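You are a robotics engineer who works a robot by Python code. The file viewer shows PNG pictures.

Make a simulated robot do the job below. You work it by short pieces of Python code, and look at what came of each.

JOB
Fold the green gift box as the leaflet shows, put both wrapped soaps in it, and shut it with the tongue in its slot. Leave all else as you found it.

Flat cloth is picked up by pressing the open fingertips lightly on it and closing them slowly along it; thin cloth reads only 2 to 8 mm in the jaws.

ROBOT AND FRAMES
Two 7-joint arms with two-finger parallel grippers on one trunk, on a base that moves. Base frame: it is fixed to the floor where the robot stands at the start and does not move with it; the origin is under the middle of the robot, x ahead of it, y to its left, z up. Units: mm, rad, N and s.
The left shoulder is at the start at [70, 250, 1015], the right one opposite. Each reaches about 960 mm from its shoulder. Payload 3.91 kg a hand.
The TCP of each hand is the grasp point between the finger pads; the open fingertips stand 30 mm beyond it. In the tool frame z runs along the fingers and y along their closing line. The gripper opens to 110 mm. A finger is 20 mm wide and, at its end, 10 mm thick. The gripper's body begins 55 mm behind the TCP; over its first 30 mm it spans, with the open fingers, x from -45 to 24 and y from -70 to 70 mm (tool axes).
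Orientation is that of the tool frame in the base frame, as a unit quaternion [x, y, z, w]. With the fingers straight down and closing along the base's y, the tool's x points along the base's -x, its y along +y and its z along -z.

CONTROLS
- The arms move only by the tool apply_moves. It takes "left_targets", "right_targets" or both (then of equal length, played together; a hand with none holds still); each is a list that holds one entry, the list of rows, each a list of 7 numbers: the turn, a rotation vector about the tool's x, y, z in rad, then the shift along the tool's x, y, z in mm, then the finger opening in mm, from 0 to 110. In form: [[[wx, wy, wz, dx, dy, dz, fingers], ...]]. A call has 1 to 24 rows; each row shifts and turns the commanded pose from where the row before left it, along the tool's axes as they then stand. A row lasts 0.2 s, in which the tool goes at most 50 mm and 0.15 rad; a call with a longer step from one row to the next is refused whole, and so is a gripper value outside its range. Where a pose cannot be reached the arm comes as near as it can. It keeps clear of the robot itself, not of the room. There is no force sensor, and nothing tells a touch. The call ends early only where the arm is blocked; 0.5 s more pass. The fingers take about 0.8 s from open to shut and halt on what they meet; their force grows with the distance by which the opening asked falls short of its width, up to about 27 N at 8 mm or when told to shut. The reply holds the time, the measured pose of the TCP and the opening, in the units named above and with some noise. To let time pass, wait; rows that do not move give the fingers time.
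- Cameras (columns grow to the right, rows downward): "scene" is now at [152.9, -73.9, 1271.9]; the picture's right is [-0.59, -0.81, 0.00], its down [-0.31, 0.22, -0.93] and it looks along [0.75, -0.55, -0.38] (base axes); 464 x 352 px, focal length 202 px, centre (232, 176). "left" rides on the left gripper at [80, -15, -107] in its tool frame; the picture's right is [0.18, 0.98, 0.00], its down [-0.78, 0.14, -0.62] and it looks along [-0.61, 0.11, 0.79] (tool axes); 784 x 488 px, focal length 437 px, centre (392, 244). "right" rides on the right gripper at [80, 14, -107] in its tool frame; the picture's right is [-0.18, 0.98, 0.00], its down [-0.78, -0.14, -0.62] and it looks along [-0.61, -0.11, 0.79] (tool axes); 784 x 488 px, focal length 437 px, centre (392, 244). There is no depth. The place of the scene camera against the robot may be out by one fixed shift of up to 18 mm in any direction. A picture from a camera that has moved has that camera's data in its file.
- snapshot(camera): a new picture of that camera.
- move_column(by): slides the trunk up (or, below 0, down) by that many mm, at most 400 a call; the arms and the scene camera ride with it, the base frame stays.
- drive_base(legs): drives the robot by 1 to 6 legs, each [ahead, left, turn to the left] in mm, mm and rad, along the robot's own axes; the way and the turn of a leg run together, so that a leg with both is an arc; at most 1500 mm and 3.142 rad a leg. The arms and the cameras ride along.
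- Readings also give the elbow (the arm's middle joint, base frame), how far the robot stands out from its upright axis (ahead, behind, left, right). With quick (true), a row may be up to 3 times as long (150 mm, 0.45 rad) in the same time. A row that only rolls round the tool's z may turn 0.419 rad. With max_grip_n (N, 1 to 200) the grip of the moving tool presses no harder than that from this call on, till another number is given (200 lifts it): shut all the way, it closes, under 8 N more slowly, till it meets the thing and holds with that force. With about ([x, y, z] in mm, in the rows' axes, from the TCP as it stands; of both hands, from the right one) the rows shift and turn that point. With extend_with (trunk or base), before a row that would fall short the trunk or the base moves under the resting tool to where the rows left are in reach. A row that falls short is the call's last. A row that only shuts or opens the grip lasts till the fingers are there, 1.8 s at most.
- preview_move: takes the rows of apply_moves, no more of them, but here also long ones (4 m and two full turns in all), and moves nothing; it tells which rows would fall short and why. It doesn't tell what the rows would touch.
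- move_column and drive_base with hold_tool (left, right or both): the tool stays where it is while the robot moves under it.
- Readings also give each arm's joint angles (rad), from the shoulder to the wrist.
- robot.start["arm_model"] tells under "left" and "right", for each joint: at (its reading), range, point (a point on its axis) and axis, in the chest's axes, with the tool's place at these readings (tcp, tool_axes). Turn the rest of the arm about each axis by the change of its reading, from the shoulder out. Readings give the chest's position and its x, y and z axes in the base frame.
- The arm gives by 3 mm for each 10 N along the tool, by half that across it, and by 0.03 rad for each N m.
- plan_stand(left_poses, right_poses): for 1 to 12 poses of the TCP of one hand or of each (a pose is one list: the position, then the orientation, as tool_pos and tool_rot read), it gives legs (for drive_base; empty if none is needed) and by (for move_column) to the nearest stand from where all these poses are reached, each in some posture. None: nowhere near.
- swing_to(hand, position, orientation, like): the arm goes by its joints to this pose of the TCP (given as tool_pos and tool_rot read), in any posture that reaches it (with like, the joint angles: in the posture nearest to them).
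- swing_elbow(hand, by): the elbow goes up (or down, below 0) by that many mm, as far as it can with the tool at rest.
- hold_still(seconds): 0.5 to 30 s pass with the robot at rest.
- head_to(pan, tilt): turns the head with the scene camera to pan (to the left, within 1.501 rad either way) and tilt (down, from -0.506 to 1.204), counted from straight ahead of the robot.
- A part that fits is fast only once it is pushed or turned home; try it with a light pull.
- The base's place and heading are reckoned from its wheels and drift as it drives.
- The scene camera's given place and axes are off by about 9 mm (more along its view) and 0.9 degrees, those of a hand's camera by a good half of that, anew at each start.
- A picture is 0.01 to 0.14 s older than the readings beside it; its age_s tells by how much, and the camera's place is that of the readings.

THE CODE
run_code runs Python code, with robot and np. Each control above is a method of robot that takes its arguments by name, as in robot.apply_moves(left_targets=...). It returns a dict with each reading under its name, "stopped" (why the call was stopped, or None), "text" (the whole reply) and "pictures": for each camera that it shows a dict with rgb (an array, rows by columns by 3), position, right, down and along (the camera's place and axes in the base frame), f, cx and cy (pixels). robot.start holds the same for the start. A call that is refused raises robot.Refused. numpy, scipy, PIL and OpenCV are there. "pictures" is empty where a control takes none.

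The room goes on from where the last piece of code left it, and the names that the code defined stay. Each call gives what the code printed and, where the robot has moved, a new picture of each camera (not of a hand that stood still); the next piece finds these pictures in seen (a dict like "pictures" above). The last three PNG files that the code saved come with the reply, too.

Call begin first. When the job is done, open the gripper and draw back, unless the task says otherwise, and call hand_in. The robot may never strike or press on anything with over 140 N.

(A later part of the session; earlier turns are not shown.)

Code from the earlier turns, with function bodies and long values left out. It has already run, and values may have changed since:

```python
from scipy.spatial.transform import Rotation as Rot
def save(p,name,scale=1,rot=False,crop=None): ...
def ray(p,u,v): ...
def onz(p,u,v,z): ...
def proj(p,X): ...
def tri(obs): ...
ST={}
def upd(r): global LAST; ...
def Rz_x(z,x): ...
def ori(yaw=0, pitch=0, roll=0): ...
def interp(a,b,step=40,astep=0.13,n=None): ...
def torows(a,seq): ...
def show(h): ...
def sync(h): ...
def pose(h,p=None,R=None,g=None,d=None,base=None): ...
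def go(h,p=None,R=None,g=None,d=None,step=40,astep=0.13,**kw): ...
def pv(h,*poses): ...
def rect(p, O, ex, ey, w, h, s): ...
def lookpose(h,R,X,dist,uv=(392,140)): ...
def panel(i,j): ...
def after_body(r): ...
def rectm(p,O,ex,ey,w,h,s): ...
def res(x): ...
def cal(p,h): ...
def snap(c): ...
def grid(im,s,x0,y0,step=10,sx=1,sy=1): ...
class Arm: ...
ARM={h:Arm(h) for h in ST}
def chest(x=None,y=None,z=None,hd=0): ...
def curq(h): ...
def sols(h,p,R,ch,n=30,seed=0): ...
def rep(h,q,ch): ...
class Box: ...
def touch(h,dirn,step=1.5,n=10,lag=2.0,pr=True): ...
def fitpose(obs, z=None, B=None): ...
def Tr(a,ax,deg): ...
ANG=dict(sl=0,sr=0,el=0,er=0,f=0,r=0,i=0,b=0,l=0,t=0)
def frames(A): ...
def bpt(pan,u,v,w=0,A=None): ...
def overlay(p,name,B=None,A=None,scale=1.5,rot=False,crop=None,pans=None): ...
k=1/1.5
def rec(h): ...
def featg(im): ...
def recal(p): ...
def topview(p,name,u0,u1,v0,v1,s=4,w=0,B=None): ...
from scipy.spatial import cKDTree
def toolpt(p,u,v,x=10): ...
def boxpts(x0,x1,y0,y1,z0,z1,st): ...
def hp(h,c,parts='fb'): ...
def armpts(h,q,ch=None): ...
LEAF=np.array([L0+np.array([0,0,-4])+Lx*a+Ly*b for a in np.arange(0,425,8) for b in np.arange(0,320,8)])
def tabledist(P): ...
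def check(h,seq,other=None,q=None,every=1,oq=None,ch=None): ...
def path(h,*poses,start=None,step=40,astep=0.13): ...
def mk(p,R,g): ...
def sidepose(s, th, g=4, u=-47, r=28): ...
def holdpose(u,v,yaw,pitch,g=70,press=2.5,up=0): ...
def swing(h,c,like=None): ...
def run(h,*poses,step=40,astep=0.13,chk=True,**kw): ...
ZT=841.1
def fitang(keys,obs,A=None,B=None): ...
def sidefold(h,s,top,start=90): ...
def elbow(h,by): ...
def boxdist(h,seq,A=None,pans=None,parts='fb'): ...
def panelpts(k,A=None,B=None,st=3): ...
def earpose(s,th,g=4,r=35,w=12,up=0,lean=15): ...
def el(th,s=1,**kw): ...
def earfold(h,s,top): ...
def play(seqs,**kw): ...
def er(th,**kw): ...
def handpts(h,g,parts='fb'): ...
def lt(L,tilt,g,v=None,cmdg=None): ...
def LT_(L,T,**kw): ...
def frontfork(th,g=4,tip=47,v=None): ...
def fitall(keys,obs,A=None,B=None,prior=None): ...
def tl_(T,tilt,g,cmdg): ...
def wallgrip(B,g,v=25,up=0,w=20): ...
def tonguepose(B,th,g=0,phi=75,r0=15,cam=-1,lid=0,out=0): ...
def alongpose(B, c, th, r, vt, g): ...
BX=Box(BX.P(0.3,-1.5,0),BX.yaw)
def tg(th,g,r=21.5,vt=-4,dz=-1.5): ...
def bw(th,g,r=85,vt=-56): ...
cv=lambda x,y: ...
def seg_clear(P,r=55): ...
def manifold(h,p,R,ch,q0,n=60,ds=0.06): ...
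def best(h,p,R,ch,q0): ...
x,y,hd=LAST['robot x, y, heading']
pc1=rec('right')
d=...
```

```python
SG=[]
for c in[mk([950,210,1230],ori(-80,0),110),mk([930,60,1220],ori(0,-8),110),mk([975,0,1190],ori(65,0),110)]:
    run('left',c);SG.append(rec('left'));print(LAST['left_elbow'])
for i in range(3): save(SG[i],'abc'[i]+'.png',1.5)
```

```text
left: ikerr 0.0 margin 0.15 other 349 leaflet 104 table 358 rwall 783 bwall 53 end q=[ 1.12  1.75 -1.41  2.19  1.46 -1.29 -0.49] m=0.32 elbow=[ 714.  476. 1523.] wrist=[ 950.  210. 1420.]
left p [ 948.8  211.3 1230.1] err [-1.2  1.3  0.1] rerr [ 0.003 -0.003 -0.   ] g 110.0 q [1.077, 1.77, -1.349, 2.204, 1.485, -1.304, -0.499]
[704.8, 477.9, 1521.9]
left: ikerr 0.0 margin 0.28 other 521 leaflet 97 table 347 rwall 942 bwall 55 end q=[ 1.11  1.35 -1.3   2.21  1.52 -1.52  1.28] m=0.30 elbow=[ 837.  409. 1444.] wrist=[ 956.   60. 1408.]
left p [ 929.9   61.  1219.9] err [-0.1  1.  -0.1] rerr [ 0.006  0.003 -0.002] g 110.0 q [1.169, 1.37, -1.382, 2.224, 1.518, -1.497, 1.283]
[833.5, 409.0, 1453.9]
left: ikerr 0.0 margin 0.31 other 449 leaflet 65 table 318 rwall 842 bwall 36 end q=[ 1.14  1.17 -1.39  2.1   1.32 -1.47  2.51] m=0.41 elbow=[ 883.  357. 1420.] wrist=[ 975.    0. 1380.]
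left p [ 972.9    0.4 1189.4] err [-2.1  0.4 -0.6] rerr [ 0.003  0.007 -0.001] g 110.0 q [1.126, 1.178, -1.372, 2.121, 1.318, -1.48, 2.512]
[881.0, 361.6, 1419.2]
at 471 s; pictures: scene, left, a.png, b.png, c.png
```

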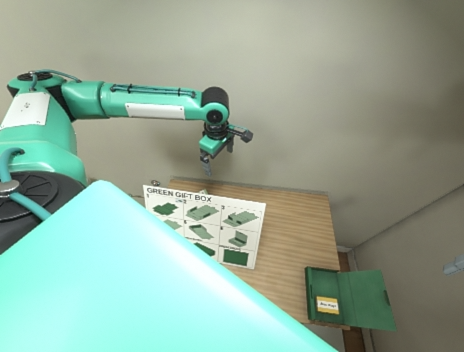

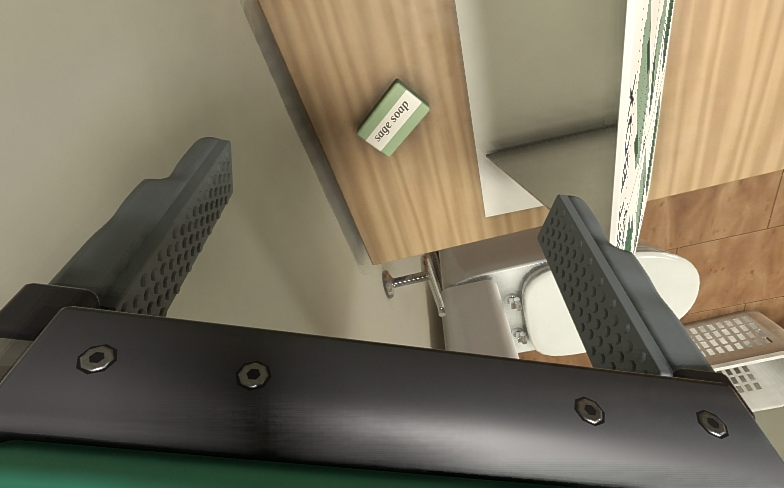

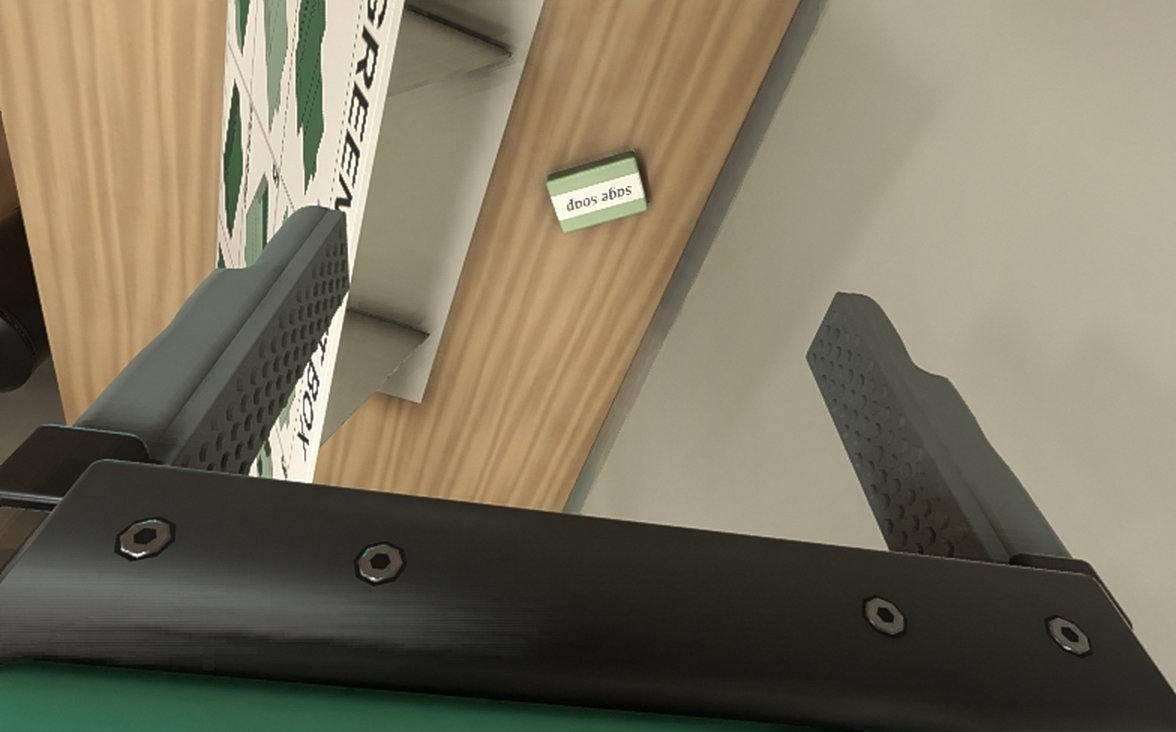

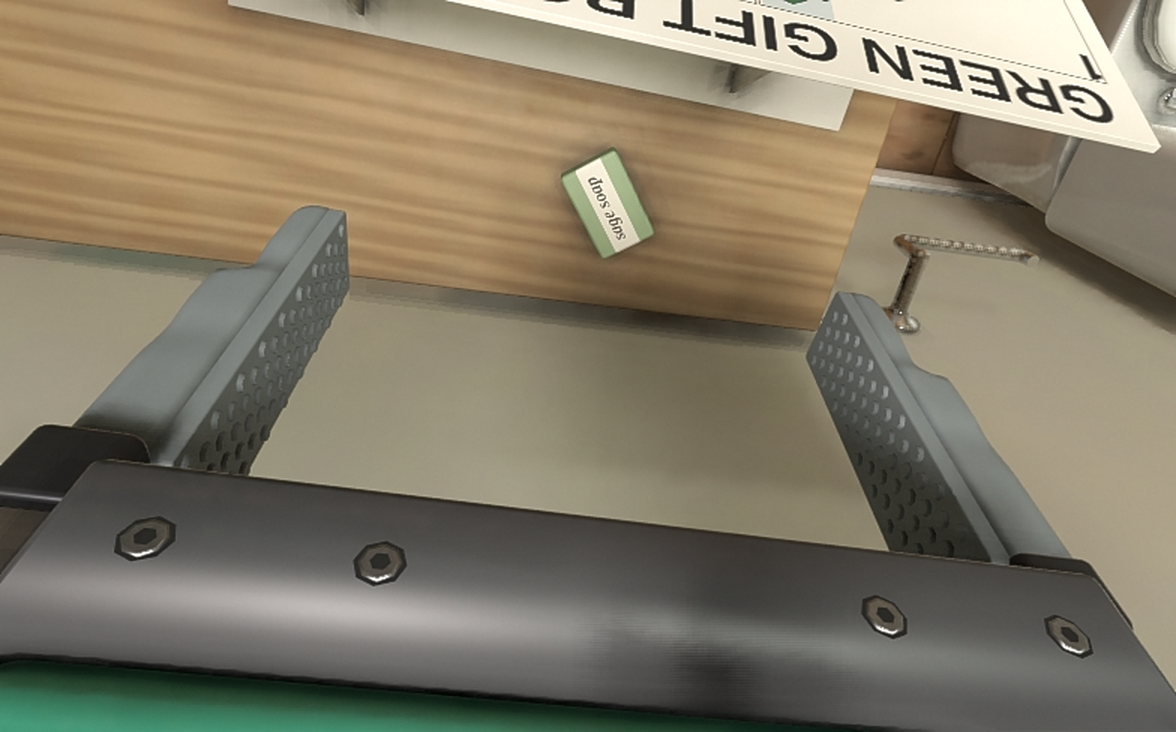

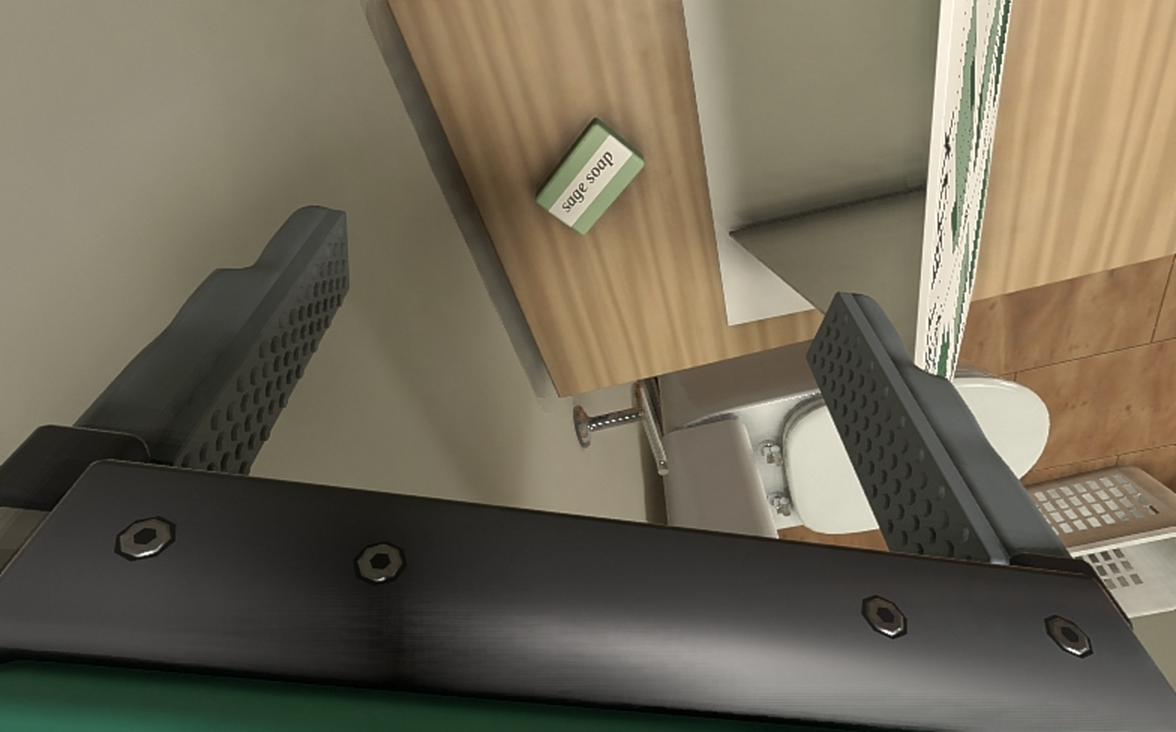

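```python
C=[]
for a,b,c in[((546,182),(613,149),(644,162)),((565,233),(561,178),(595,122)),((648,208),(604,258),(537,201)),((634,156),(654,234),(583,235))]:
    X,e=tri([(SG[0],a[0]*k,a[1]*k),(SG[1],b[0]*k,b[1]*k),(SG[2],c[0]*k,c[1]*k)]);print(X,e);C.append(X)
C=np.array(C);sc=C.mean(0);ld=(C[2]+C[3]-C[0]-C[1])/2;wd=(C[1]+C[2]-C[0]-C[3])/2
syaw=np.degrees(np.arctan2(ld[1],ld[0]));print(sc,np.linalg.norm(ld),np.linalg.norm(wd),syaw)
print('holder base',tri([(SG[1],905*k,320*k),(SG[2],578*k,427*k)]))
print('table back',onz(SG[2],560*k,396*k,ZT),onz(SG[2],388*k,0,ZT),onz(SG[0],799*k,0,ZT),onz(SG[0],563*k,511*k,ZT))
print('plate',tri([(SG[1],838*k,130*k),(SG[2],728*k,325*k)]),onz(SG[0],420*k,403*k,ZT+1))
def plane2(p,a,b):
    o,d1=ray(p,a[0]*k,a[1]*k);_,d2=ray(p,b[0]*k,b[1]*k);n=np.cross(d1,d2);n/=np.linalg.norm(n);return n,n@o
PLs=[plane2(SG[0],(405,0),(313,483)),plane2(SG[1],(447,0),(1155,153)),plane2(SG[2],(941,0),(917,365))]
for y in(0,150):
    A_=np.array([[n[0],n[2]] for n,c in PLs]);b_=np.array([c-n[1]*y for n,c in PLs]);print('top edge',y,np.linalg.lstsq(A_,b_,rcond=None)[:2])
print(LEAF[LEAF[:,2]>1090][[0,20,-1]])
```

```text
[958.928  92.819 850.128] [array([0.1, 0.2]), array([0.7, 1. ]), array([ 0.8, -1.1])]
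[985.294  58.397 850.967] [array([-0.5, -0.4]), array([-0.2,  0.9]), array([ 0.2, -0.3])]
[1039.438  100.818  851.593] [array([-0.4, -0.1]), array([0.2, 0.3]), array([-0.1, -0.2])]
[1014.236  134.916  851.369] [array([0.2, 0.2]), array([0.3, 0.2]), array([ 0.4, -0.5])]
[999.474  96.737 851.014] 69.14934833736648 42.881883357228645 37.674928081441756
holder base (array([1105.673,  445.748,  712.729]), [array([0.1, 0.5]), array([ 0.3, -0.4])])
table back [1078.355  288.9    841.1  ] [1088.985  -41.43   841.1  ] [1078.241  265.809  841.1  ] [1097.411 -275.086  841.1  ]
plate (array([920.41 , 252.382, 838.388]), [array([0.3, 0.8]), array([ 0.6, -0.6])]) [ 912.239 -168.561  842.1  ]
top edge 0 (array([ 875.321, 1100.526]), array([0.619]))
top edge 150 (array([ 878.003, 1102.788]), array([1.46]))
[[ 900.746  258.656 1095.448]
 [ 899.036   98.665 1095.448]
 [ 896.216 -165.32  1095.448]]
at 471 s; pictures: none, as the robot has not moved
```

```python
Lb=np.array([718.8,256,842.]);Lt=np.array([880,256,1103.]);Lxx=np.array([-0.017,-1,0])
LEAF=np.array([Lb+(Lt-Lb)*t+Lxx*a for a in np.arange(0,428,7) for t in np.linspace(0,1,45)]);LT=cKDTree(LEAF)
Rs=ori(syaw,0)
g0=mk([sc[0],sc[1],882],Rs,68)
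run('left',pose('left',base=g0,p=[sc[0],sc[1],1170]))
check('left',path('left',g0))
for z in(1080,1000,930):
    run('left',pose('left',base=g0,p=[sc[0],sc[1],z]),step=20);print(LAST['left_elbow'],seg_clear(ARM['left'].fk(curq('left'),chest())[2],0))
check('left',path('left',g0))
pL=snap('left')
print([np.round(proj(pL,X)) for X in C])
```

```text
left: ikerr 0.0 margin 0.41 other 471 leaflet 80 table 298 rwall 869 bwall 18 end q=[ 1.09  1.38 -1.41  2.05  1.34 -1.34  1.79] m=0.46 elbow=[ 829.  414. 1448.] wrist=[ 999.   97. 1360.]
left p [ 997.3   97.7 1169.8] err [-2.2  1.  -0.2] rerr [ 0.002  0.005 -0.004] g 67.8 q [1.063, 1.388, -1.381, 2.063, 1.344, -1.346, 1.784]
left: ikerr 0.0 margin 0.50 other 548 leaflet 33 table 10 rwall 959 bwall 18 end q=[ 0.73  1.02 -1.57  1.51  1.09 -0.86  1.77] m=0.99 elbow=[ 863.  334. 1322.] wrist=[ 999.   97. 1072.]
left: ikerr 0.0 margin 0.48 other 547 leaflet 66 table 208 rwall 959 bwall 18 end q=[ 0.95  1.29 -1.46  1.94  1.22 -1.18  1.8 ] m=0.57 elbow=[ 843.  399. 1417.] wrist=[ 999.   97. 1270.]
left p [ 998.7   98.  1079.6] err [-0.8  1.3 -0.4] rerr [ 0.002  0.005 -0.004] g 67.8 q [0.983, 1.307, -1.504, 1.95, 1.227, -1.171, 1.801]
[839.6, 399.8, 1423.4] 206.1949737323962
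left: ikerr 0.0 margin 0.60 other 557 leaflet 36 table 128 rwall 959 bwall 18 end q=[ 0.89  1.2  -1.56  1.8   1.15 -1.04  1.81] m=0.71 elbow=[ 856.  377. 1386.] wrist=[ 999.   97. 1190.]
left p [996.3  98.  997.9] err [-3.2  1.3 -2.1] rerr [ 0.002  0.005 -0.004] g 67.8 q [0.866, 1.21, -1.539, 1.808, 1.14, -1.037, 1.808]
[848.7, 380.4, 1388.2] 147.447709767821
left: ikerr 0.0 margin 0.75 other 575 leaflet 35 table 58 rwall 959 bwall 18 end q=[ 0.79  1.1  -1.57  1.65  1.1  -0.93  1.8 ] m=0.87 elbow=[ 863.  354. 1349.] wrist=[ 999.   97. 1120.]
left p [998.1  98.6 930.1] err [-1.4  1.9  0.1] rerr [ 0.002  0.005 -0.004] g 67.8 q [0.791, 1.107, -1.576, 1.644, 1.101, -0.92, 1.794]
[859.9, 351.2, 1355.3] 111.11189653406089
left: ikerr 0.0 margin 0.94 other 602 leaflet 34 table 10 rwall 959 bwall 18 end q=[ 0.75  1.02 -1.59  1.5   1.09 -0.85  1.77] m=0.97 elbow=[ 864.  333. 1324.] wrist=[ 999.   97. 1072.]
[array([455.,  62.]), array([346.,  42.]), array([332., 195.]), array([418., 208.])]
at 476 s; pictures: scene, left
```

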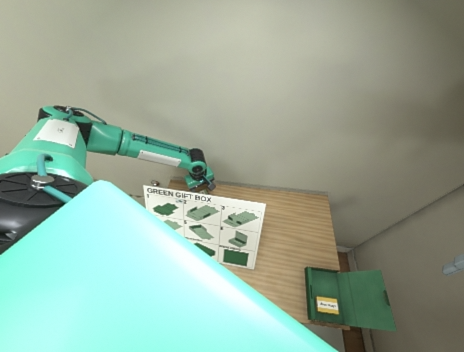

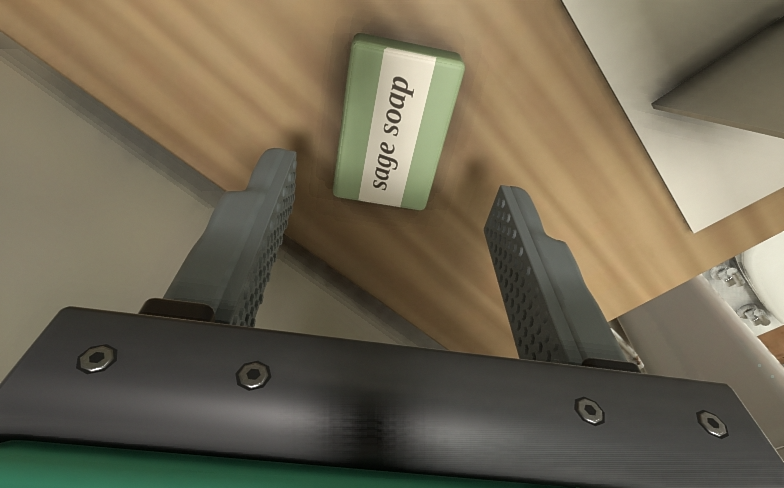

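```python
P=np.array([onz(pL,*uv,856) for uv in[(465,63),(351,43),(333,197),(425,211)]]);sc2=P.mean(0);print(P,sc2)
g0=mk([sc2[0],sc2[1],876],Rs,68)
run('left',pose('left',base=g0,d=[0,0,12]),step=12,chk=False)
run('left',g0,step=4,chk=False)
play({'left':[pose('left',g=38)]*4})
save(snap('left'),'a.png',1)
run('left',pose('left',d=[0,0,15]),step=5,chk=False)
run('left',pose('left',p=[sc2[0],sc2[1],1190]),step=20)
```

```text
[[ 956.031   93.996  856.   ]
 [ 983.212   59.341  856.   ]
 [1037.61   100.682  856.   ]
 [1010.945  135.938  856.   ]] [996.949  97.489 856.   ]
left p [996.   99.5 888.2] err [-0.9  2.   0.2] rerr [ 0.002  0.005 -0.004] g 67.8 q [0.735, 1.04, -1.58, 1.536, 1.084, -0.855, 1.778]
left p [995.6  99.1 874.7] err [-1.3  1.6 -1.3] rerr [ 0.002  0.005 -0.004] g 67.8 q [0.749, 1.023, -1.616, 1.513, 1.089, -0.829, 1.784]
left p [995.9  98.9 875.9] err [-1.   1.4 -0.1] rerr [ 0.005  0.004 -0.004] g 44.1 q [0.749, 1.023, -1.614, 1.513, 1.086, -0.831, 1.787]
left p [996.3  98.1 890. ] err [-0.6  0.6 -1. ] rerr [ 0.001  0.003 -0.002] g 44.1 q [0.761, 1.047, -1.606, 1.555, 1.084, -0.855, 1.794]
left: ikerr 0.0 margin 0.43 other 545 leaflet 33 table 39 rwall 959 bwall 20 end q=[ 1.13  1.4  -1.4   2.08  1.37 -1.38  1.79] m=0.43 elbow=[ 826.  418. 1454.] wrist=[ 997.   98. 1380.]
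left p [ 996.2   98.  1189.3] err [-0.7  0.5 -0.7] rerr [ 0.004  0.001 -0.004] g 44.1 q [1.075, 1.403, -1.346, 2.087, 1.367, -1.384, 1.787]
at 484 s; pictures: scene, left, a.png
```

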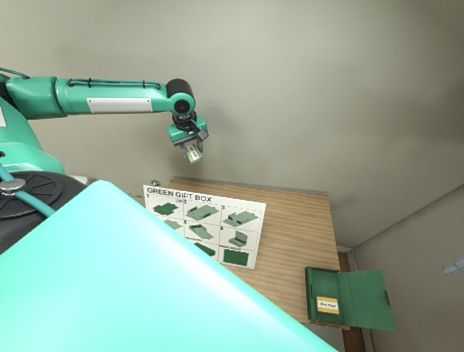

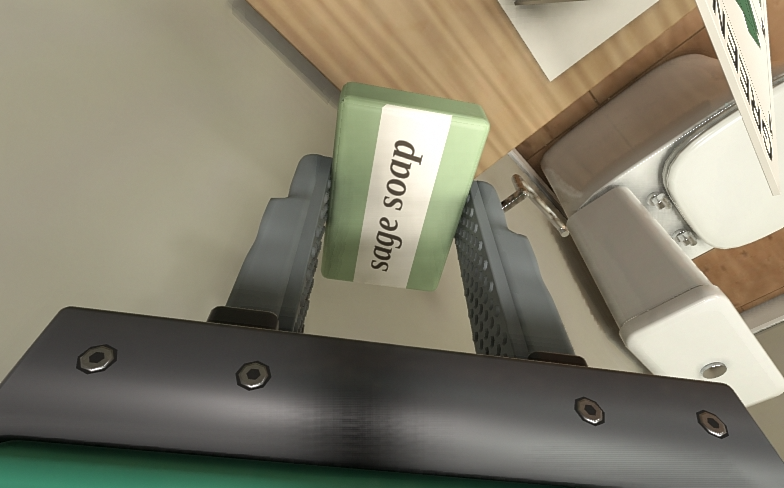

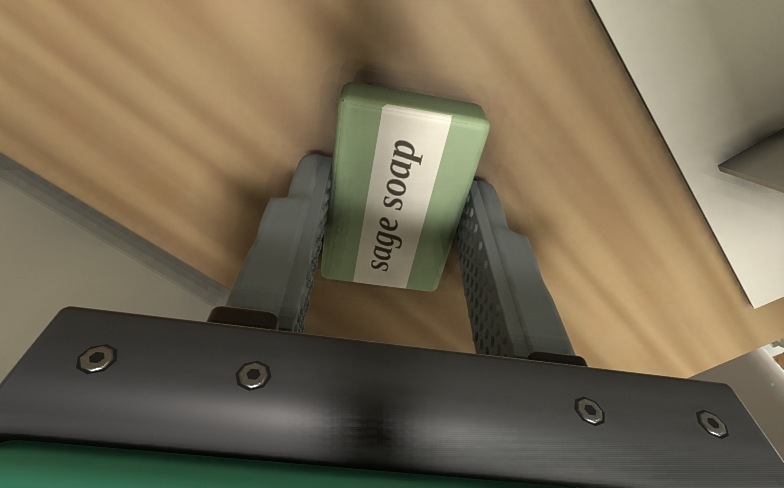

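```python
run('left',mk([960,60,1250],ori(10),38),mk([870,-150,1330],ori(-75),38),step=30)
after_body(robot.drive_base(legs=[[0,0,0.465]]))
x,y,hd=LAST['robot x, y, heading'];d=Rot.from_euler('z',-hd).apply([90-x,-260-y,0])
after_body(robot.drive_base(legs=[[d[0],d[1],0]]))
run('right',pose('right',p=[520,-620,1330],R=ori(5,30,180),g=60))
after_body(robot.move_column(by=1180-LAST['chest position'][2]))
upd(robot.head_to(pan=-0.3,tilt=0.85))
```

```text
left: ikerr 0.0 margin 0.22 other 307 leaflet 112 table 333 rwall 746 bwall 35 end q=[ 1.39  0.73 -1.28  2.22  1.57 -1.79  0.6 ] m=0.22 elbow=[ 971.  198. 1440.] wrist=[ 870. -150. 1520.]
left p [ 868.9 -151.2 1330.2] err [-1.1 -1.2  0.2] rerr [-0.001 -0.002  0.002] g 44.1 q [1.426, 0.747, -1.316, 2.239, 1.58, -1.758, 0.613]
{'stopped': None, 'robot x, y, heading': [413.6, -101.6, 0.031], 'chest position': [420.0, -101.1, 1490.7], 'stands out': [548.0, 290.0, 581.0, 687.0], 'left_tool_pos': [841.5, 59.3, 1328.9], 'right_tool_pos': [839.3, -390.5, 1298.6]}
{'stopped': None, 'robot x, y, heading': [86.8, -253.9, 0.028], 'chest position': [94.6, -254.9, 1490.3], 'stands out': [548.0, 290.0, 582.0, 686.0], 'left_tool_pos': [517.5, -96.6, 1328.2], 'right_tool_pos': [513.8, -547.2, 1299.3]}
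right: ikerr 0.0 margin 0.03 other 316 leaflet 516 table 435 rwall 15 bwall 470 end q=[ 1.44  1.63 -1.43  2.48  1.19 -1.21 -2.27] m=0.03 elbow=[ 175. -902. 1494.] wrist=[ 425. -628. 1495.]
right p [ 521.5 -621.4 1329.5] err [ 1.5 -1.4 -0.5] rerr [-0.001 -0.005  0.003] g 82.9 q [1.408, 1.634, -1.396, 2.496, 1.187, -1.21, -2.269]
{'stopped': None, 'robot x, y, heading': [86.9, -253.8, 0.028], 'chest position': [93.4, -256.6, 1181.7], 'stands out': [490.0, 290.0, 582.0, 725.0], 'left_tool_pos': [518.1, -98.7, 1019.9], 'right_tool_pos': [520.7, -619.7, 1018.9]}
at 501 s; pictures: scene, right, left
```

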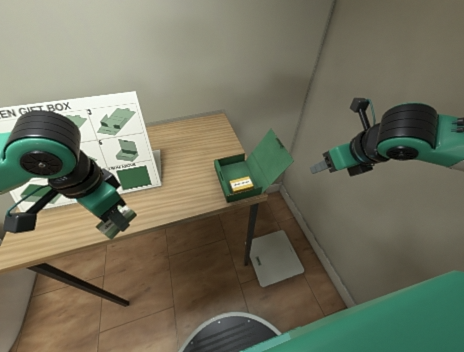

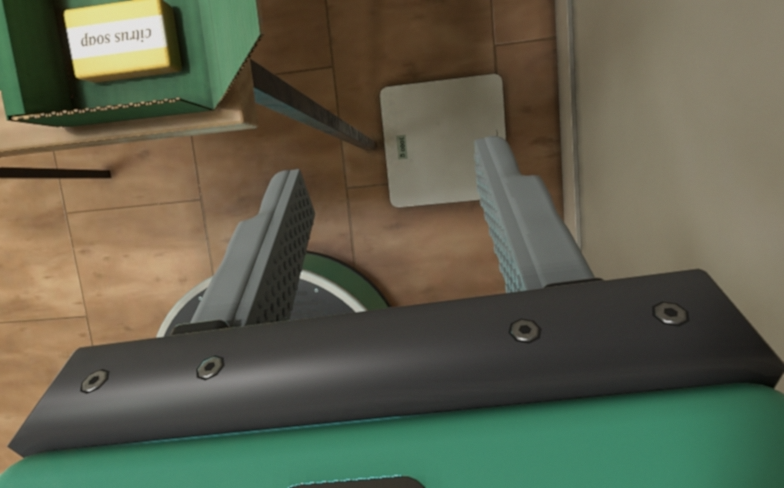

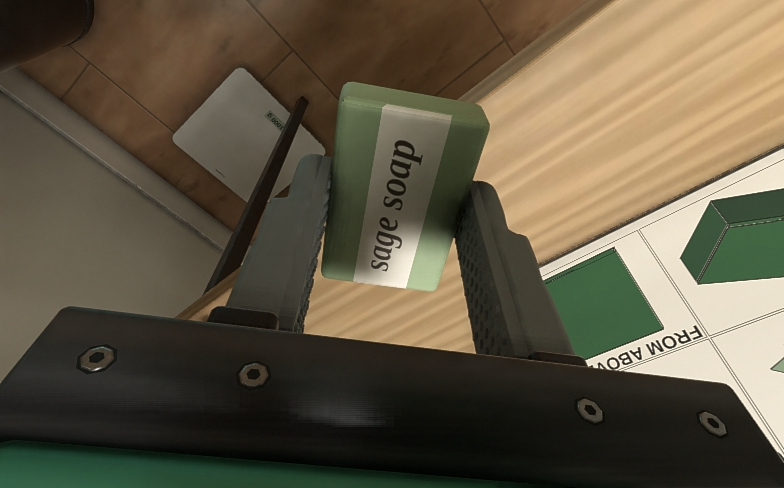

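```python
run('left',mk([600,-260,1010],ori(-80),38),mk(BX.P(45,33,135),ori(BX.yaw),38),step=30)
pL=rec('left');overlay(pL,'a.png');pR=rec('right');overlay(pR,'b.png')
```

```text
left: ikerr 0.0 margin 0.25 other 163 leaflet 158 table 106 rwall 498 bwall 331 end q=[ 1.47 -0.14 -1.45  1.09  1.42 -1.64 -0.34] m=0.26 elbow=[ 546.  -69. 1145.] wrist=[ 702. -404. 1168.]
left p [ 701.7 -401.8  976.7] err [-0.4  2.3 -0.9] rerr [ 0.    -0.003  0.   ] g 44.1 q [1.463, -0.12, -1.442, 1.127, 1.408, -1.649, -0.325]
at 506 s; pictures: scene, left, a.png, b.png
```

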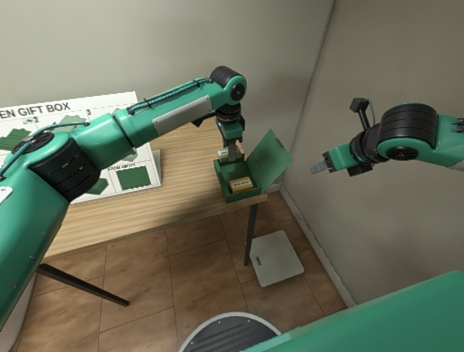

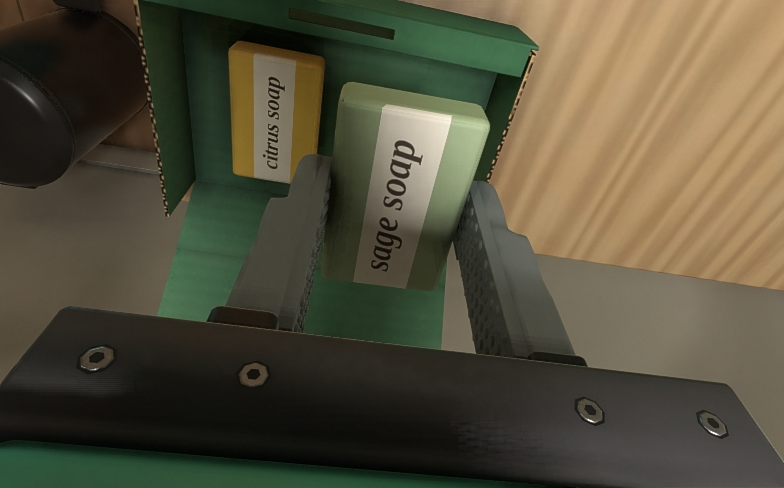

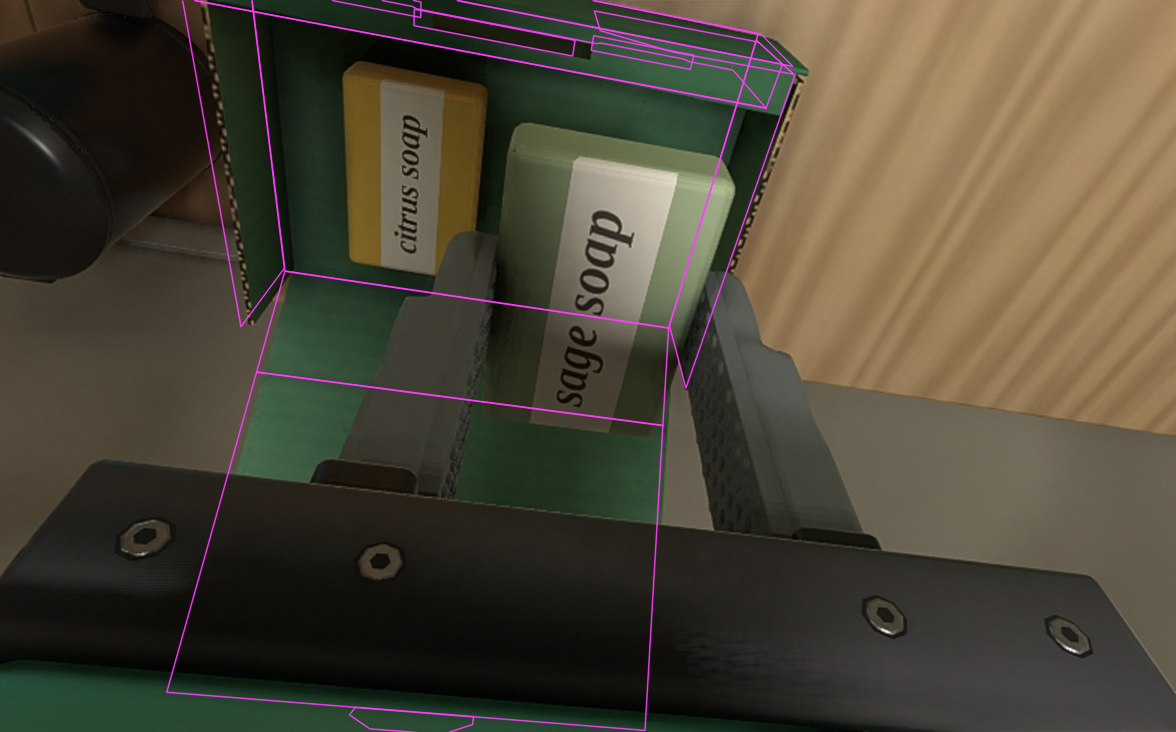

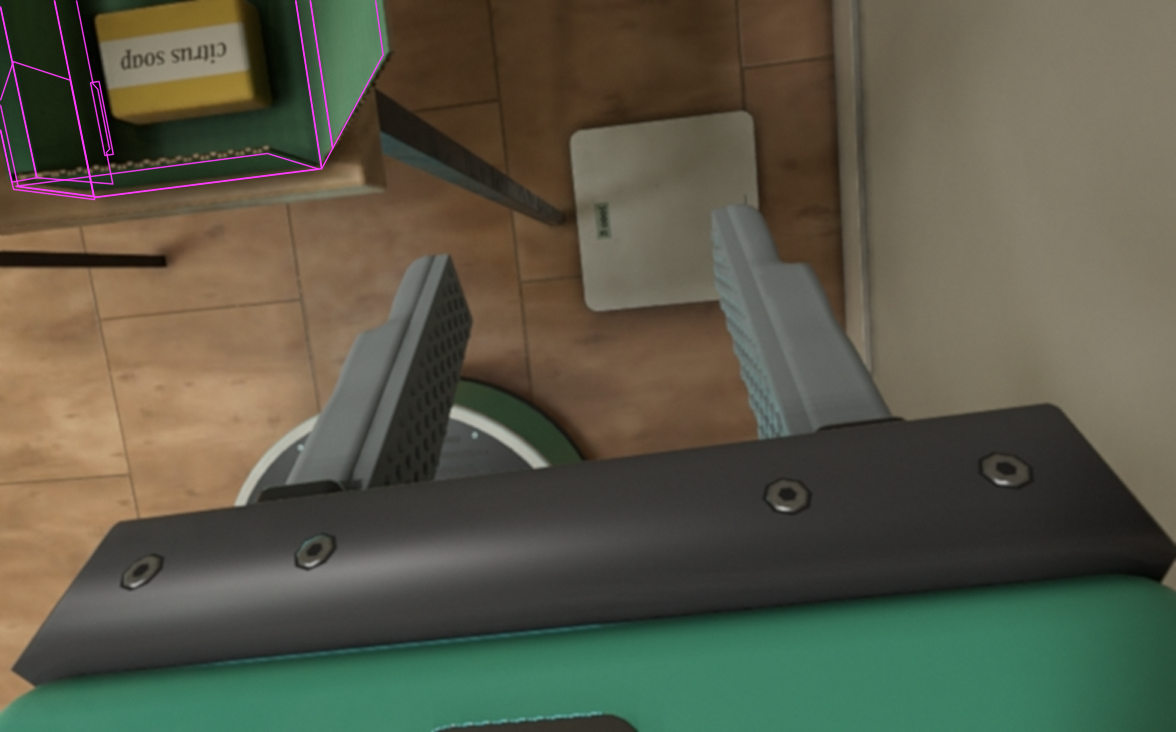

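```python
BX,A=fitall(['sr'],[(pL,(289.5,8),'r',(-46,-21.5,0)),(pL,(394.5,30),'r',(-46,21.5,0)),(pL,(393,40),'r',(-50,21.5,0)),(pL,(289.5,19),'r',(-50,-21.5,0)),(pL,(167.5,215),'sr',(117,-123.5,-0.7)),(pL,(195,183),'floor',(117,-80.5,0)),(pL,(521,77),'r',(-54.7,78.5,0))])
print('citrus',[np.round(BX.L(onz(pL,*uv,857)),1) for uv in[(230,49),(325,62),(233,175)]])
run('left',mk(BX.P(67,34,95),ori(BX.yaw),38),step=20)
run('left',mk(BX.P(67,34,42),ori(BX.yaw),38),step=10,chk=False);print(BX.L(ST['left']['p']))
save(snap('left'),'a.png',1)
run('left',mk(BX.P(67,34,34.5),ori(BX.yaw),38),step=2,chk=False)
play({'left':[pose('left',g=52)]*3})
run('left',pose('left',d=[0,0,25]),step=8,chk=False)
run('left',pose('left',d=[0,0,70]),step=20,chk=False)
run('left',mk(BX.P(5,15,125),ori(BX.yaw),110))
pL=rec('left');overlay(pL,'b.png')
```

```text
pose [ 672.7 -360.4  -88.4] {'sr': 90.2} [-0.6  0.2  0.8 -0.2  0.5  0.2 -1.   0.2 -0.4  2.5  2.1 -4.3 -0.7  0.4]
citrus [array([ 32.3, -53.3,  14.4]), array([29.9, -8.1, 14.4]), array([101.5, -54.4,  14.4])]
left: ikerr 0.0 margin 0.19 other 152 leaflet 183 table 66 rwall 475 bwall 325 end q=[ 1.42 -0.21 -1.48  0.97  1.38 -1.59 -0.4 ] m=0.19 elbow=[ 539.  -97. 1125.] wrist=[ 709. -426. 1128.]
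left p [ 709.3 -423.6  937.7] err [0.7 2.8 0.1] rerr [ 0.001  0.001 -0.003] g 44.1 q [1.414, -0.197, -1.47, 1.0, 1.368, -1.597, -0.384]
left p [ 708.5 -424.3  882.7] err [-0.1  2.1 -1.9] rerr [ 0.001  0.001 -0.003] g 44.1 q [1.354, -0.204, -1.531, 0.965, 1.347, -1.518, -0.396]
[64.908 33.946 40.1  ]
left p [ 708.1 -424.1  878.1] err [-0.5  2.3  1. ] rerr [ 0.004 -0.001  0.   ] g 44.1 q [1.346, -0.206, -1.536, 0.96, 1.339, -1.511, -0.4]
left p [ 709.4 -423.7  875.4] err [ 0.8  2.7 -1.7] rerr [-0.004  0.001 -0.001] g 52.0 q [1.342, -0.202, -1.532, 0.962, 1.34, -1.506, -0.403]
left p [ 708.6 -423.6  902.6] err [-0.   2.8  0.5] rerr [-0.004  0.001 -0.001] g 52.0 q [1.372, -0.197, -1.508, 0.986, 1.353, -1.543, -0.391]
left p [ 709.1 -423.8  972.1] err [0.5 2.6 0. ] rerr [-0.004  0.001  0.   ] g 52.0 q [1.466, -0.188, -1.45, 1.019, 1.408, -1.63, -0.372]
left: ikerr 0.0 margin 0.29 other 166 leaflet 165 table 96 rwall 507 bwall 333 end q=[ 1.44 -0.02 -1.45  1.26  1.41 -1.65 -0.3 ] m=0.36 elbow=[ 550.  -22. 1133.] wrist=[ 688. -365. 1158.]
left p [ 687.8 -361.3  965.8] err [-0.1  3.6 -1.8] rerr [-0.003 -0.    -0.001] g 109.7 q [1.438, -0.003, -1.456, 1.292, 1.408, -1.641, -0.288]
at 515 s; pictures: scene, left, a.png, b.png
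```

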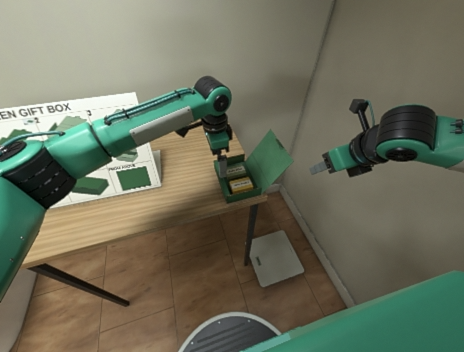

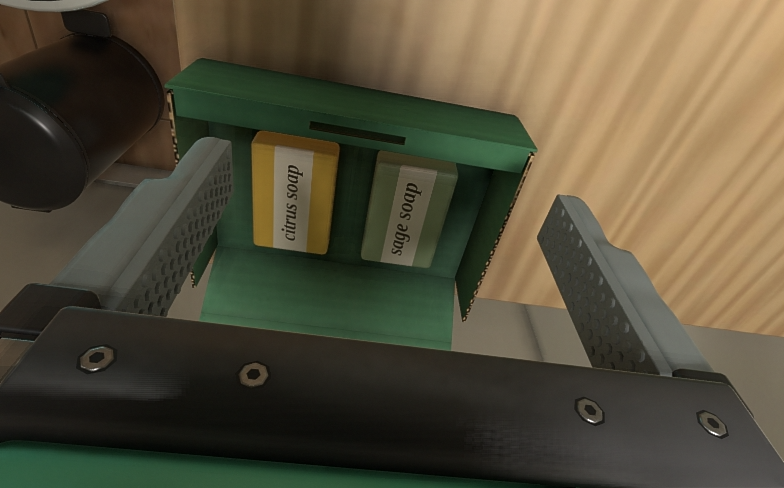

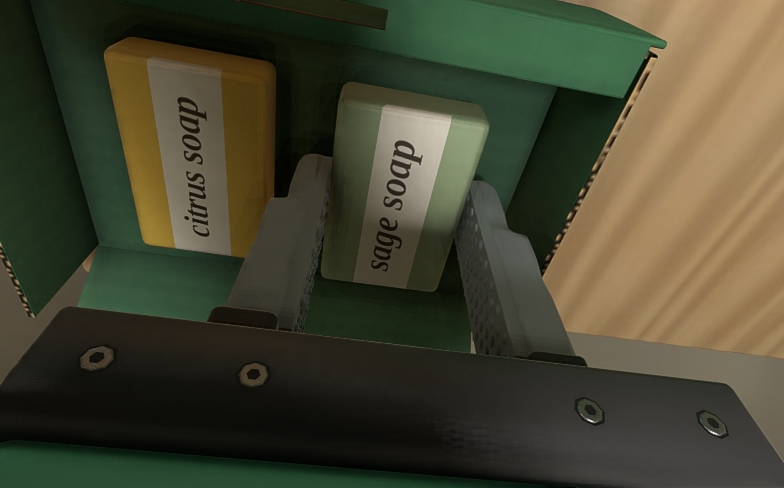

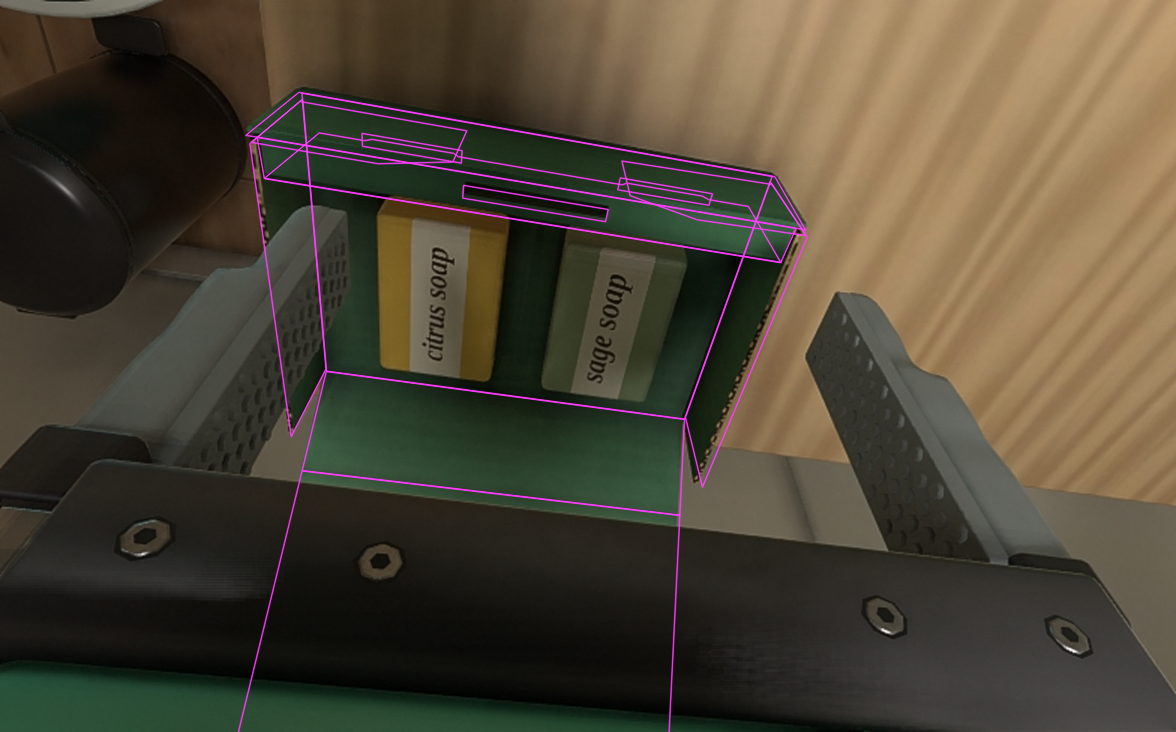

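```python
BX,A=fitall(['sl'],[(pL,(310,121.5),'r',(-46,-21.5,0)),(pL,(405.5,137),'r',(-46,21.5,0)),(pL,(404.5,145),'r',(-50,21.5,0)),(pL,(310,129.5),'r',(-50,-21.5,0)),(pL,(464.5,321),'sl',(117,123.5,-0.7)),(pL,(455,278),'floor',(117,80.5,0)),(pL,(216,247),'floor',(117,-80.5,0))]);ANG.update(sl=A['sl'],sr=91)
def tippose(B,u,v,w,pitch,roll,g,corner):
    R=ori(B.yaw,pitch,roll);return mk(B.P(u,v,w)-R.apply([corner,0,31]),R,g)
ch=chest()
for pitch in(35,50,65):
    c=tippose(BX,-1.5,0,32,pitch,180,80,10)
    print(pitch)
    for q in [q for q in sols('left',c['p'],c['R'],ch,n=24) if q[5]<0][:4]: print('   ',rep('left',q,ch),round(seg_clear(ARM['left'].fk(q,ch)[2],0)))
def lidgrip(b,l,g,r=85,vt=-56,dz=-1.0):
    hb=np.radians(b);hinge=(118.5+44*np.cos(hb),-0.75+dz+44*np.sin(hb));return alongpose(BX,hinge,b+l,r,vt,g)
s=[lidgrip(57-17*min(1,l/60),l,0) for l in range(0,116,5)]
print(curq('right'))
for q in [q for q in sols('right',s[0]['p'],s[0]['R'],ch,n=24) if q[5]<0][:4]: print('   ',rep('right',q,ch));check('right',s,q=q,every=3,other=tippose(BX,6,0,42,35,0,90,10))
```

```text
pose [ 673.  -359.5  -88.5] {'sl': 91.4} [-0.7 -0.3  0.5  0.6 -0.2  0.7 -1.2  0.3 -0.3  2.1  1.1 -1.3  1.7 -2.9]
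35
    q=[ 0.73  0.06 -0.74  1.55  0.97 -1.56  2.51] m=0.45 elbow=[432.  17. 898.] wrist=[ 669. -223. 1050.] 154
50
    q=[ 0.86  0.31 -1.04  1.57  1.38 -1.06  2.49] m=0.51 elbow=[451. 110. 942.] wrist=[ 668. -182. 1009.] 125
    q=[ 0.61  0.08 -0.63  1.57  1.08 -1.4   2.36] m=0.48 elbow=[396.  25. 867.] wrist=[ 668. -182. 1009.] 125
    q=[ 1.85  0.1  -2.5   1.57 -2.41 -0.35  0.97] m=0.07 elbow=[ 540.   34. 1281.] wrist=[ 668. -182. 1009.] 125
65
    q=[ 0.91  0.41 -1.22  1.54  1.79 -0.71  2.2 ] m=0.81 elbow=[450. 146. 960.] wrist=[ 668. -154.  959.] 99
    q=[ 0.5   0.06 -0.51  1.54  1.25 -1.28  2.16] m=0.46 elbow=[360.  17. 842.] wrist=[ 668. -154.  959.] 99
    q=[ 1.66  0.25 -2.33  1.54 -2.35 -0.43  0.71] m=0.23 elbow=[ 541.   93. 1204.] wrist=[ 668. -154.  959.] 99
    q=[ 1.53  0.35 -2.12  1.54 -2.86 -0.34  1.09] m=0.00 elbow=[ 531.  127. 1159.] wrist=[ 668. -154.  959.] 99
[ 1.513  1.623 -1.51   2.496  1.176 -1.218 -2.262]
    q=[ 0.77  1.27 -1.56  2.34 -0.85 -1.23 -0.63] m=0.17 elbow=[ 273. -875. 1085.] wrist=[ 401. -555.  949.]
right: ikerr 0.0 margin 0.14 other 40 leaflet 275 table 46 rwall 38 bwall 487 end q=[ 0.93  0.88 -1.84  2.25 -0.83 -1.55 -2.43] m=0.26 elbow=[ 386. -794. 1020.] wrist=[ 398. -442.  905.]
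    q=[-0.05  1.09 -0.61  2.34 -0.85 -0.95 -0.91] m=0.17 elbow=[ 181. -851.  988.] wrist=[ 401. -555.  949.]
right: ikerr 0.1 margin 0.14 other 40 leaflet 275 table 46 rwall 65 bwall 487 end q=[ 0.32  0.85 -1.14  2.25 -0.95 -1.22 -2.7 ] m=0.26 elbow=[ 268. -788.  924.] wrist=[ 398. -442.  905.]
    q=[-0.29  0.76 -0.22  2.34 -0.71 -0.67 -1.29] m=0.17 elbow=[ 108. -776.  898.] wrist=[ 401. -555.  949.]
right: ikerr 0.1 margin 0.14 other 40 leaflet 275 table 46 rwall 122 bwall 487 end q=[ 0.13  0.77 -0.91  2.25 -0.97 -1.08 -2.8 ] m=0.20 elbow=[ 223. -768.  891.] wrist=[ 398. -442.  905.]
    q=[-0.34  0.39  0.    2.34 -0.28 -0.47 -1.95] m=0.17 elbow=[  65. -656.  829.] wrist=[ 401. -555.  949.]
right: ikerr 0.1 margin 0.00 other 40 leaflet 275 table 46 rwall 208 bwall 487 end q=[-0.11  0.57 -0.6   2.25 -0.97 -0.84 -3.  ] m=0.00 elbow=[ 149. -709.  842.] wrist=[ 398. -442.  905.]
at 515 s; pictures: none, as the robot has not moved
```

```python
import inspect
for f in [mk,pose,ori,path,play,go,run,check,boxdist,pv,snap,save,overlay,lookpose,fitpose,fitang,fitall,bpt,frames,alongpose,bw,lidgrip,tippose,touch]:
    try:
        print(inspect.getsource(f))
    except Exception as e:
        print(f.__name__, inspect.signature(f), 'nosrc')
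print(ANG, BX.__dict__)
```

```text
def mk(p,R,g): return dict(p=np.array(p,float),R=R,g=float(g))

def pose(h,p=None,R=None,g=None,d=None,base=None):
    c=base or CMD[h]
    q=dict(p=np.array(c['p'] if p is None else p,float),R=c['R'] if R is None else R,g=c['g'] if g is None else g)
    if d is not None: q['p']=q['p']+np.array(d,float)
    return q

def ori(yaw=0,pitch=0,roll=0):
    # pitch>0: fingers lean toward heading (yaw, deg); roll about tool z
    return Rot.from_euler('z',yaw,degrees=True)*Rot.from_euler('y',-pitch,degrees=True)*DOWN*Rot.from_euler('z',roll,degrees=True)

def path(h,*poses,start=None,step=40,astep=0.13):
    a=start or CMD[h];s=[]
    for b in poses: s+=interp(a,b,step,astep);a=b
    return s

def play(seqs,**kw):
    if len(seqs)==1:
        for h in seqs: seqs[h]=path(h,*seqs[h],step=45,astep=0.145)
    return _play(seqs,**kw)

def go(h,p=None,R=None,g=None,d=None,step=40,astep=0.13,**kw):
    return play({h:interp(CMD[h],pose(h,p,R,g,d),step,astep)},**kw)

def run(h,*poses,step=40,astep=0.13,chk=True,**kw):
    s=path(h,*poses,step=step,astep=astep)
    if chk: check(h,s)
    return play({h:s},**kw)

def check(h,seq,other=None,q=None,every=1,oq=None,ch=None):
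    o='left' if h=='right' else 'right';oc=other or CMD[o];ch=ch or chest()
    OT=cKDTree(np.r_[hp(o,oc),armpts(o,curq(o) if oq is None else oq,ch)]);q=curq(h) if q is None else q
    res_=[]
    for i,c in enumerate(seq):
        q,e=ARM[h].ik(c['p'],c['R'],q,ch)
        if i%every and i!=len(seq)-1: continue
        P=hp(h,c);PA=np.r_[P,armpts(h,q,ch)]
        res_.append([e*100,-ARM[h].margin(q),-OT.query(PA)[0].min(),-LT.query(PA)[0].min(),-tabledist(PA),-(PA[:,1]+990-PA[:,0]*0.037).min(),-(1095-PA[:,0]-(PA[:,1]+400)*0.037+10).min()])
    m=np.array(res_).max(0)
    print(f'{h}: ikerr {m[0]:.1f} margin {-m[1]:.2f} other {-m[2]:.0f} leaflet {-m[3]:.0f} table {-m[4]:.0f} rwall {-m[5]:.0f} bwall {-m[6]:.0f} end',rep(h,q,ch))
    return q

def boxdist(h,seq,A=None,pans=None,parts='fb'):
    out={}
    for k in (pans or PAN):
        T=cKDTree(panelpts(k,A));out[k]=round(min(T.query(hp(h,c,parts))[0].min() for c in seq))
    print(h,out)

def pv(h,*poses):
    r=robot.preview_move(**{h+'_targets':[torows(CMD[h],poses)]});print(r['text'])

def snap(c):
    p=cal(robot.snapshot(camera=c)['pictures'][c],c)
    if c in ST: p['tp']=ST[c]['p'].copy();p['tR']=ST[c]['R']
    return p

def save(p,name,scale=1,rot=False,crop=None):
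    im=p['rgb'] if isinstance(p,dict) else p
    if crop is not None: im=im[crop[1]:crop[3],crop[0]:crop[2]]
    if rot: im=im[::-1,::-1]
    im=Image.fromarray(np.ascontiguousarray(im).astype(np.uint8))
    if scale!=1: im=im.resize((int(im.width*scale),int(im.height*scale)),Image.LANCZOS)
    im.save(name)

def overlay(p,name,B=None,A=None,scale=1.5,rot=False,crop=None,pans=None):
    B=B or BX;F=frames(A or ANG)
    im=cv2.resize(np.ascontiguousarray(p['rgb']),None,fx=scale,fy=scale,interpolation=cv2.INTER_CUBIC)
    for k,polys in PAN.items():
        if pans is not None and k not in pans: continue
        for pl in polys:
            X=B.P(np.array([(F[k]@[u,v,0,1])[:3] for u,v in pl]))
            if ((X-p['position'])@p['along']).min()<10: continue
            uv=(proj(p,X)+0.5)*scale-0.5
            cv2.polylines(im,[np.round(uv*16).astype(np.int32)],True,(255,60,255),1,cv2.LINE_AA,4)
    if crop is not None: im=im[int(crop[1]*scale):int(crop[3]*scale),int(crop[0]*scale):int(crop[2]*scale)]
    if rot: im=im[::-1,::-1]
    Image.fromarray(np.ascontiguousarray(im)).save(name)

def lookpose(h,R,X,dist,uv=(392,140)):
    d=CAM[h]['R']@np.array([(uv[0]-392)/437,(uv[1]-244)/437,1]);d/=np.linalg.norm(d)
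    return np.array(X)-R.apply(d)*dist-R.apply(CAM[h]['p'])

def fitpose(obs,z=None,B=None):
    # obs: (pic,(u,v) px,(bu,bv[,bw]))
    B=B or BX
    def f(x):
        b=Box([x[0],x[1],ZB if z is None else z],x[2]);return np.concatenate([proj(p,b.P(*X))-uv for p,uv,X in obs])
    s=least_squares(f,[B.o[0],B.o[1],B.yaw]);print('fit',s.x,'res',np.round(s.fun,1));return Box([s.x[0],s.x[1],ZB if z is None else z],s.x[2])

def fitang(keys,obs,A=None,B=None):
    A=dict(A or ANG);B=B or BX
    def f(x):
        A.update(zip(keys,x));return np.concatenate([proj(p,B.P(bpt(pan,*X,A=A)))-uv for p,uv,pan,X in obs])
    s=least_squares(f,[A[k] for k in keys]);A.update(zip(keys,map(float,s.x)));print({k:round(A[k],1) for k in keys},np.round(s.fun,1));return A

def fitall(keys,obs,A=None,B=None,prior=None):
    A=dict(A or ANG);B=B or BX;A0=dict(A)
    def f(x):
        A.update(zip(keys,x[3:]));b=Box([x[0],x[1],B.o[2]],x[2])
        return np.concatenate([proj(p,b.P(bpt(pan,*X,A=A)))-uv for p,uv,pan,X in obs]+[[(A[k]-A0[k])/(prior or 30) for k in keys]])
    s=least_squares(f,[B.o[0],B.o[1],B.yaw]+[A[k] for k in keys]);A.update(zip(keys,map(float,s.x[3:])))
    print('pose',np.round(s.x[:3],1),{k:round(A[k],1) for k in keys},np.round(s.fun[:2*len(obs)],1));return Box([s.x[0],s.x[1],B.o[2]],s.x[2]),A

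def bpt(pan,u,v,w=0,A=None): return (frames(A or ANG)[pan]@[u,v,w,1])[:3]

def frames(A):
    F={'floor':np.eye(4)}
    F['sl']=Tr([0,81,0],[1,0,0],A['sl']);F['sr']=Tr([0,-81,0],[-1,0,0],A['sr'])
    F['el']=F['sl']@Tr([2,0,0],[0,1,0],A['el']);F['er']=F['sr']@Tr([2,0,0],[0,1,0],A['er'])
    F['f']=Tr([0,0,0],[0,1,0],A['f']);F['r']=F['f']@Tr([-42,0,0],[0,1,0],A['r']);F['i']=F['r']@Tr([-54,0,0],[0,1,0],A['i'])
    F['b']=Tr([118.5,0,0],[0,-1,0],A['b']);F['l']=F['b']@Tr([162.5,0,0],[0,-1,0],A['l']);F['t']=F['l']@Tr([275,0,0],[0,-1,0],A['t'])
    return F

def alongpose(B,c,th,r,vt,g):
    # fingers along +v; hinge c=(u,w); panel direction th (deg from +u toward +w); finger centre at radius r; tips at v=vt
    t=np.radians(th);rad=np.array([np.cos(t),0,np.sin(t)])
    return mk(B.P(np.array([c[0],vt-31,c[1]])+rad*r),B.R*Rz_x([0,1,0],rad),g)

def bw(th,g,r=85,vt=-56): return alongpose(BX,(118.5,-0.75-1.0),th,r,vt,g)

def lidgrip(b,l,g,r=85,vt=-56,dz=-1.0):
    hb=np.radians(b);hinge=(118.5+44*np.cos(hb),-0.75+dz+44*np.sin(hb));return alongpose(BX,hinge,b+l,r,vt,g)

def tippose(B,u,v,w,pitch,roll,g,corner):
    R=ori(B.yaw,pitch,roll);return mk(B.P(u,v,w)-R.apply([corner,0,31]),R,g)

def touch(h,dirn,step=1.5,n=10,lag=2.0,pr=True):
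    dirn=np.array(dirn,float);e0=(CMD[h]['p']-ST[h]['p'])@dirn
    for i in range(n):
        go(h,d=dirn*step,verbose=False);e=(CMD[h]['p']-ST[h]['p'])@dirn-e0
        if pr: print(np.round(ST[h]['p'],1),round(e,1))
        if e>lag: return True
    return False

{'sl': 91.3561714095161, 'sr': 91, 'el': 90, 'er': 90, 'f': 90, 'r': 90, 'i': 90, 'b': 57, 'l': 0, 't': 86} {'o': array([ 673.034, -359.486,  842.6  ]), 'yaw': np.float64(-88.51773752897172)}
at 515 s; pictures: none, as the robot has not moved
```

```python
pl=snap('left');pr=snap('right');ps=snap('scene')
overlay(pl,'a.png');overlay(pr,'b.png');save(ps,'c.png',2.5)
show()
```

```text
Traceback (most recent call last):
  File "code97", line 4, in <module>
    show()
    ~~~~^^
TypeError: show() missing 1 required positional argument: 'h'
at 515 s; pictures: a.png, b.png, c.png
```

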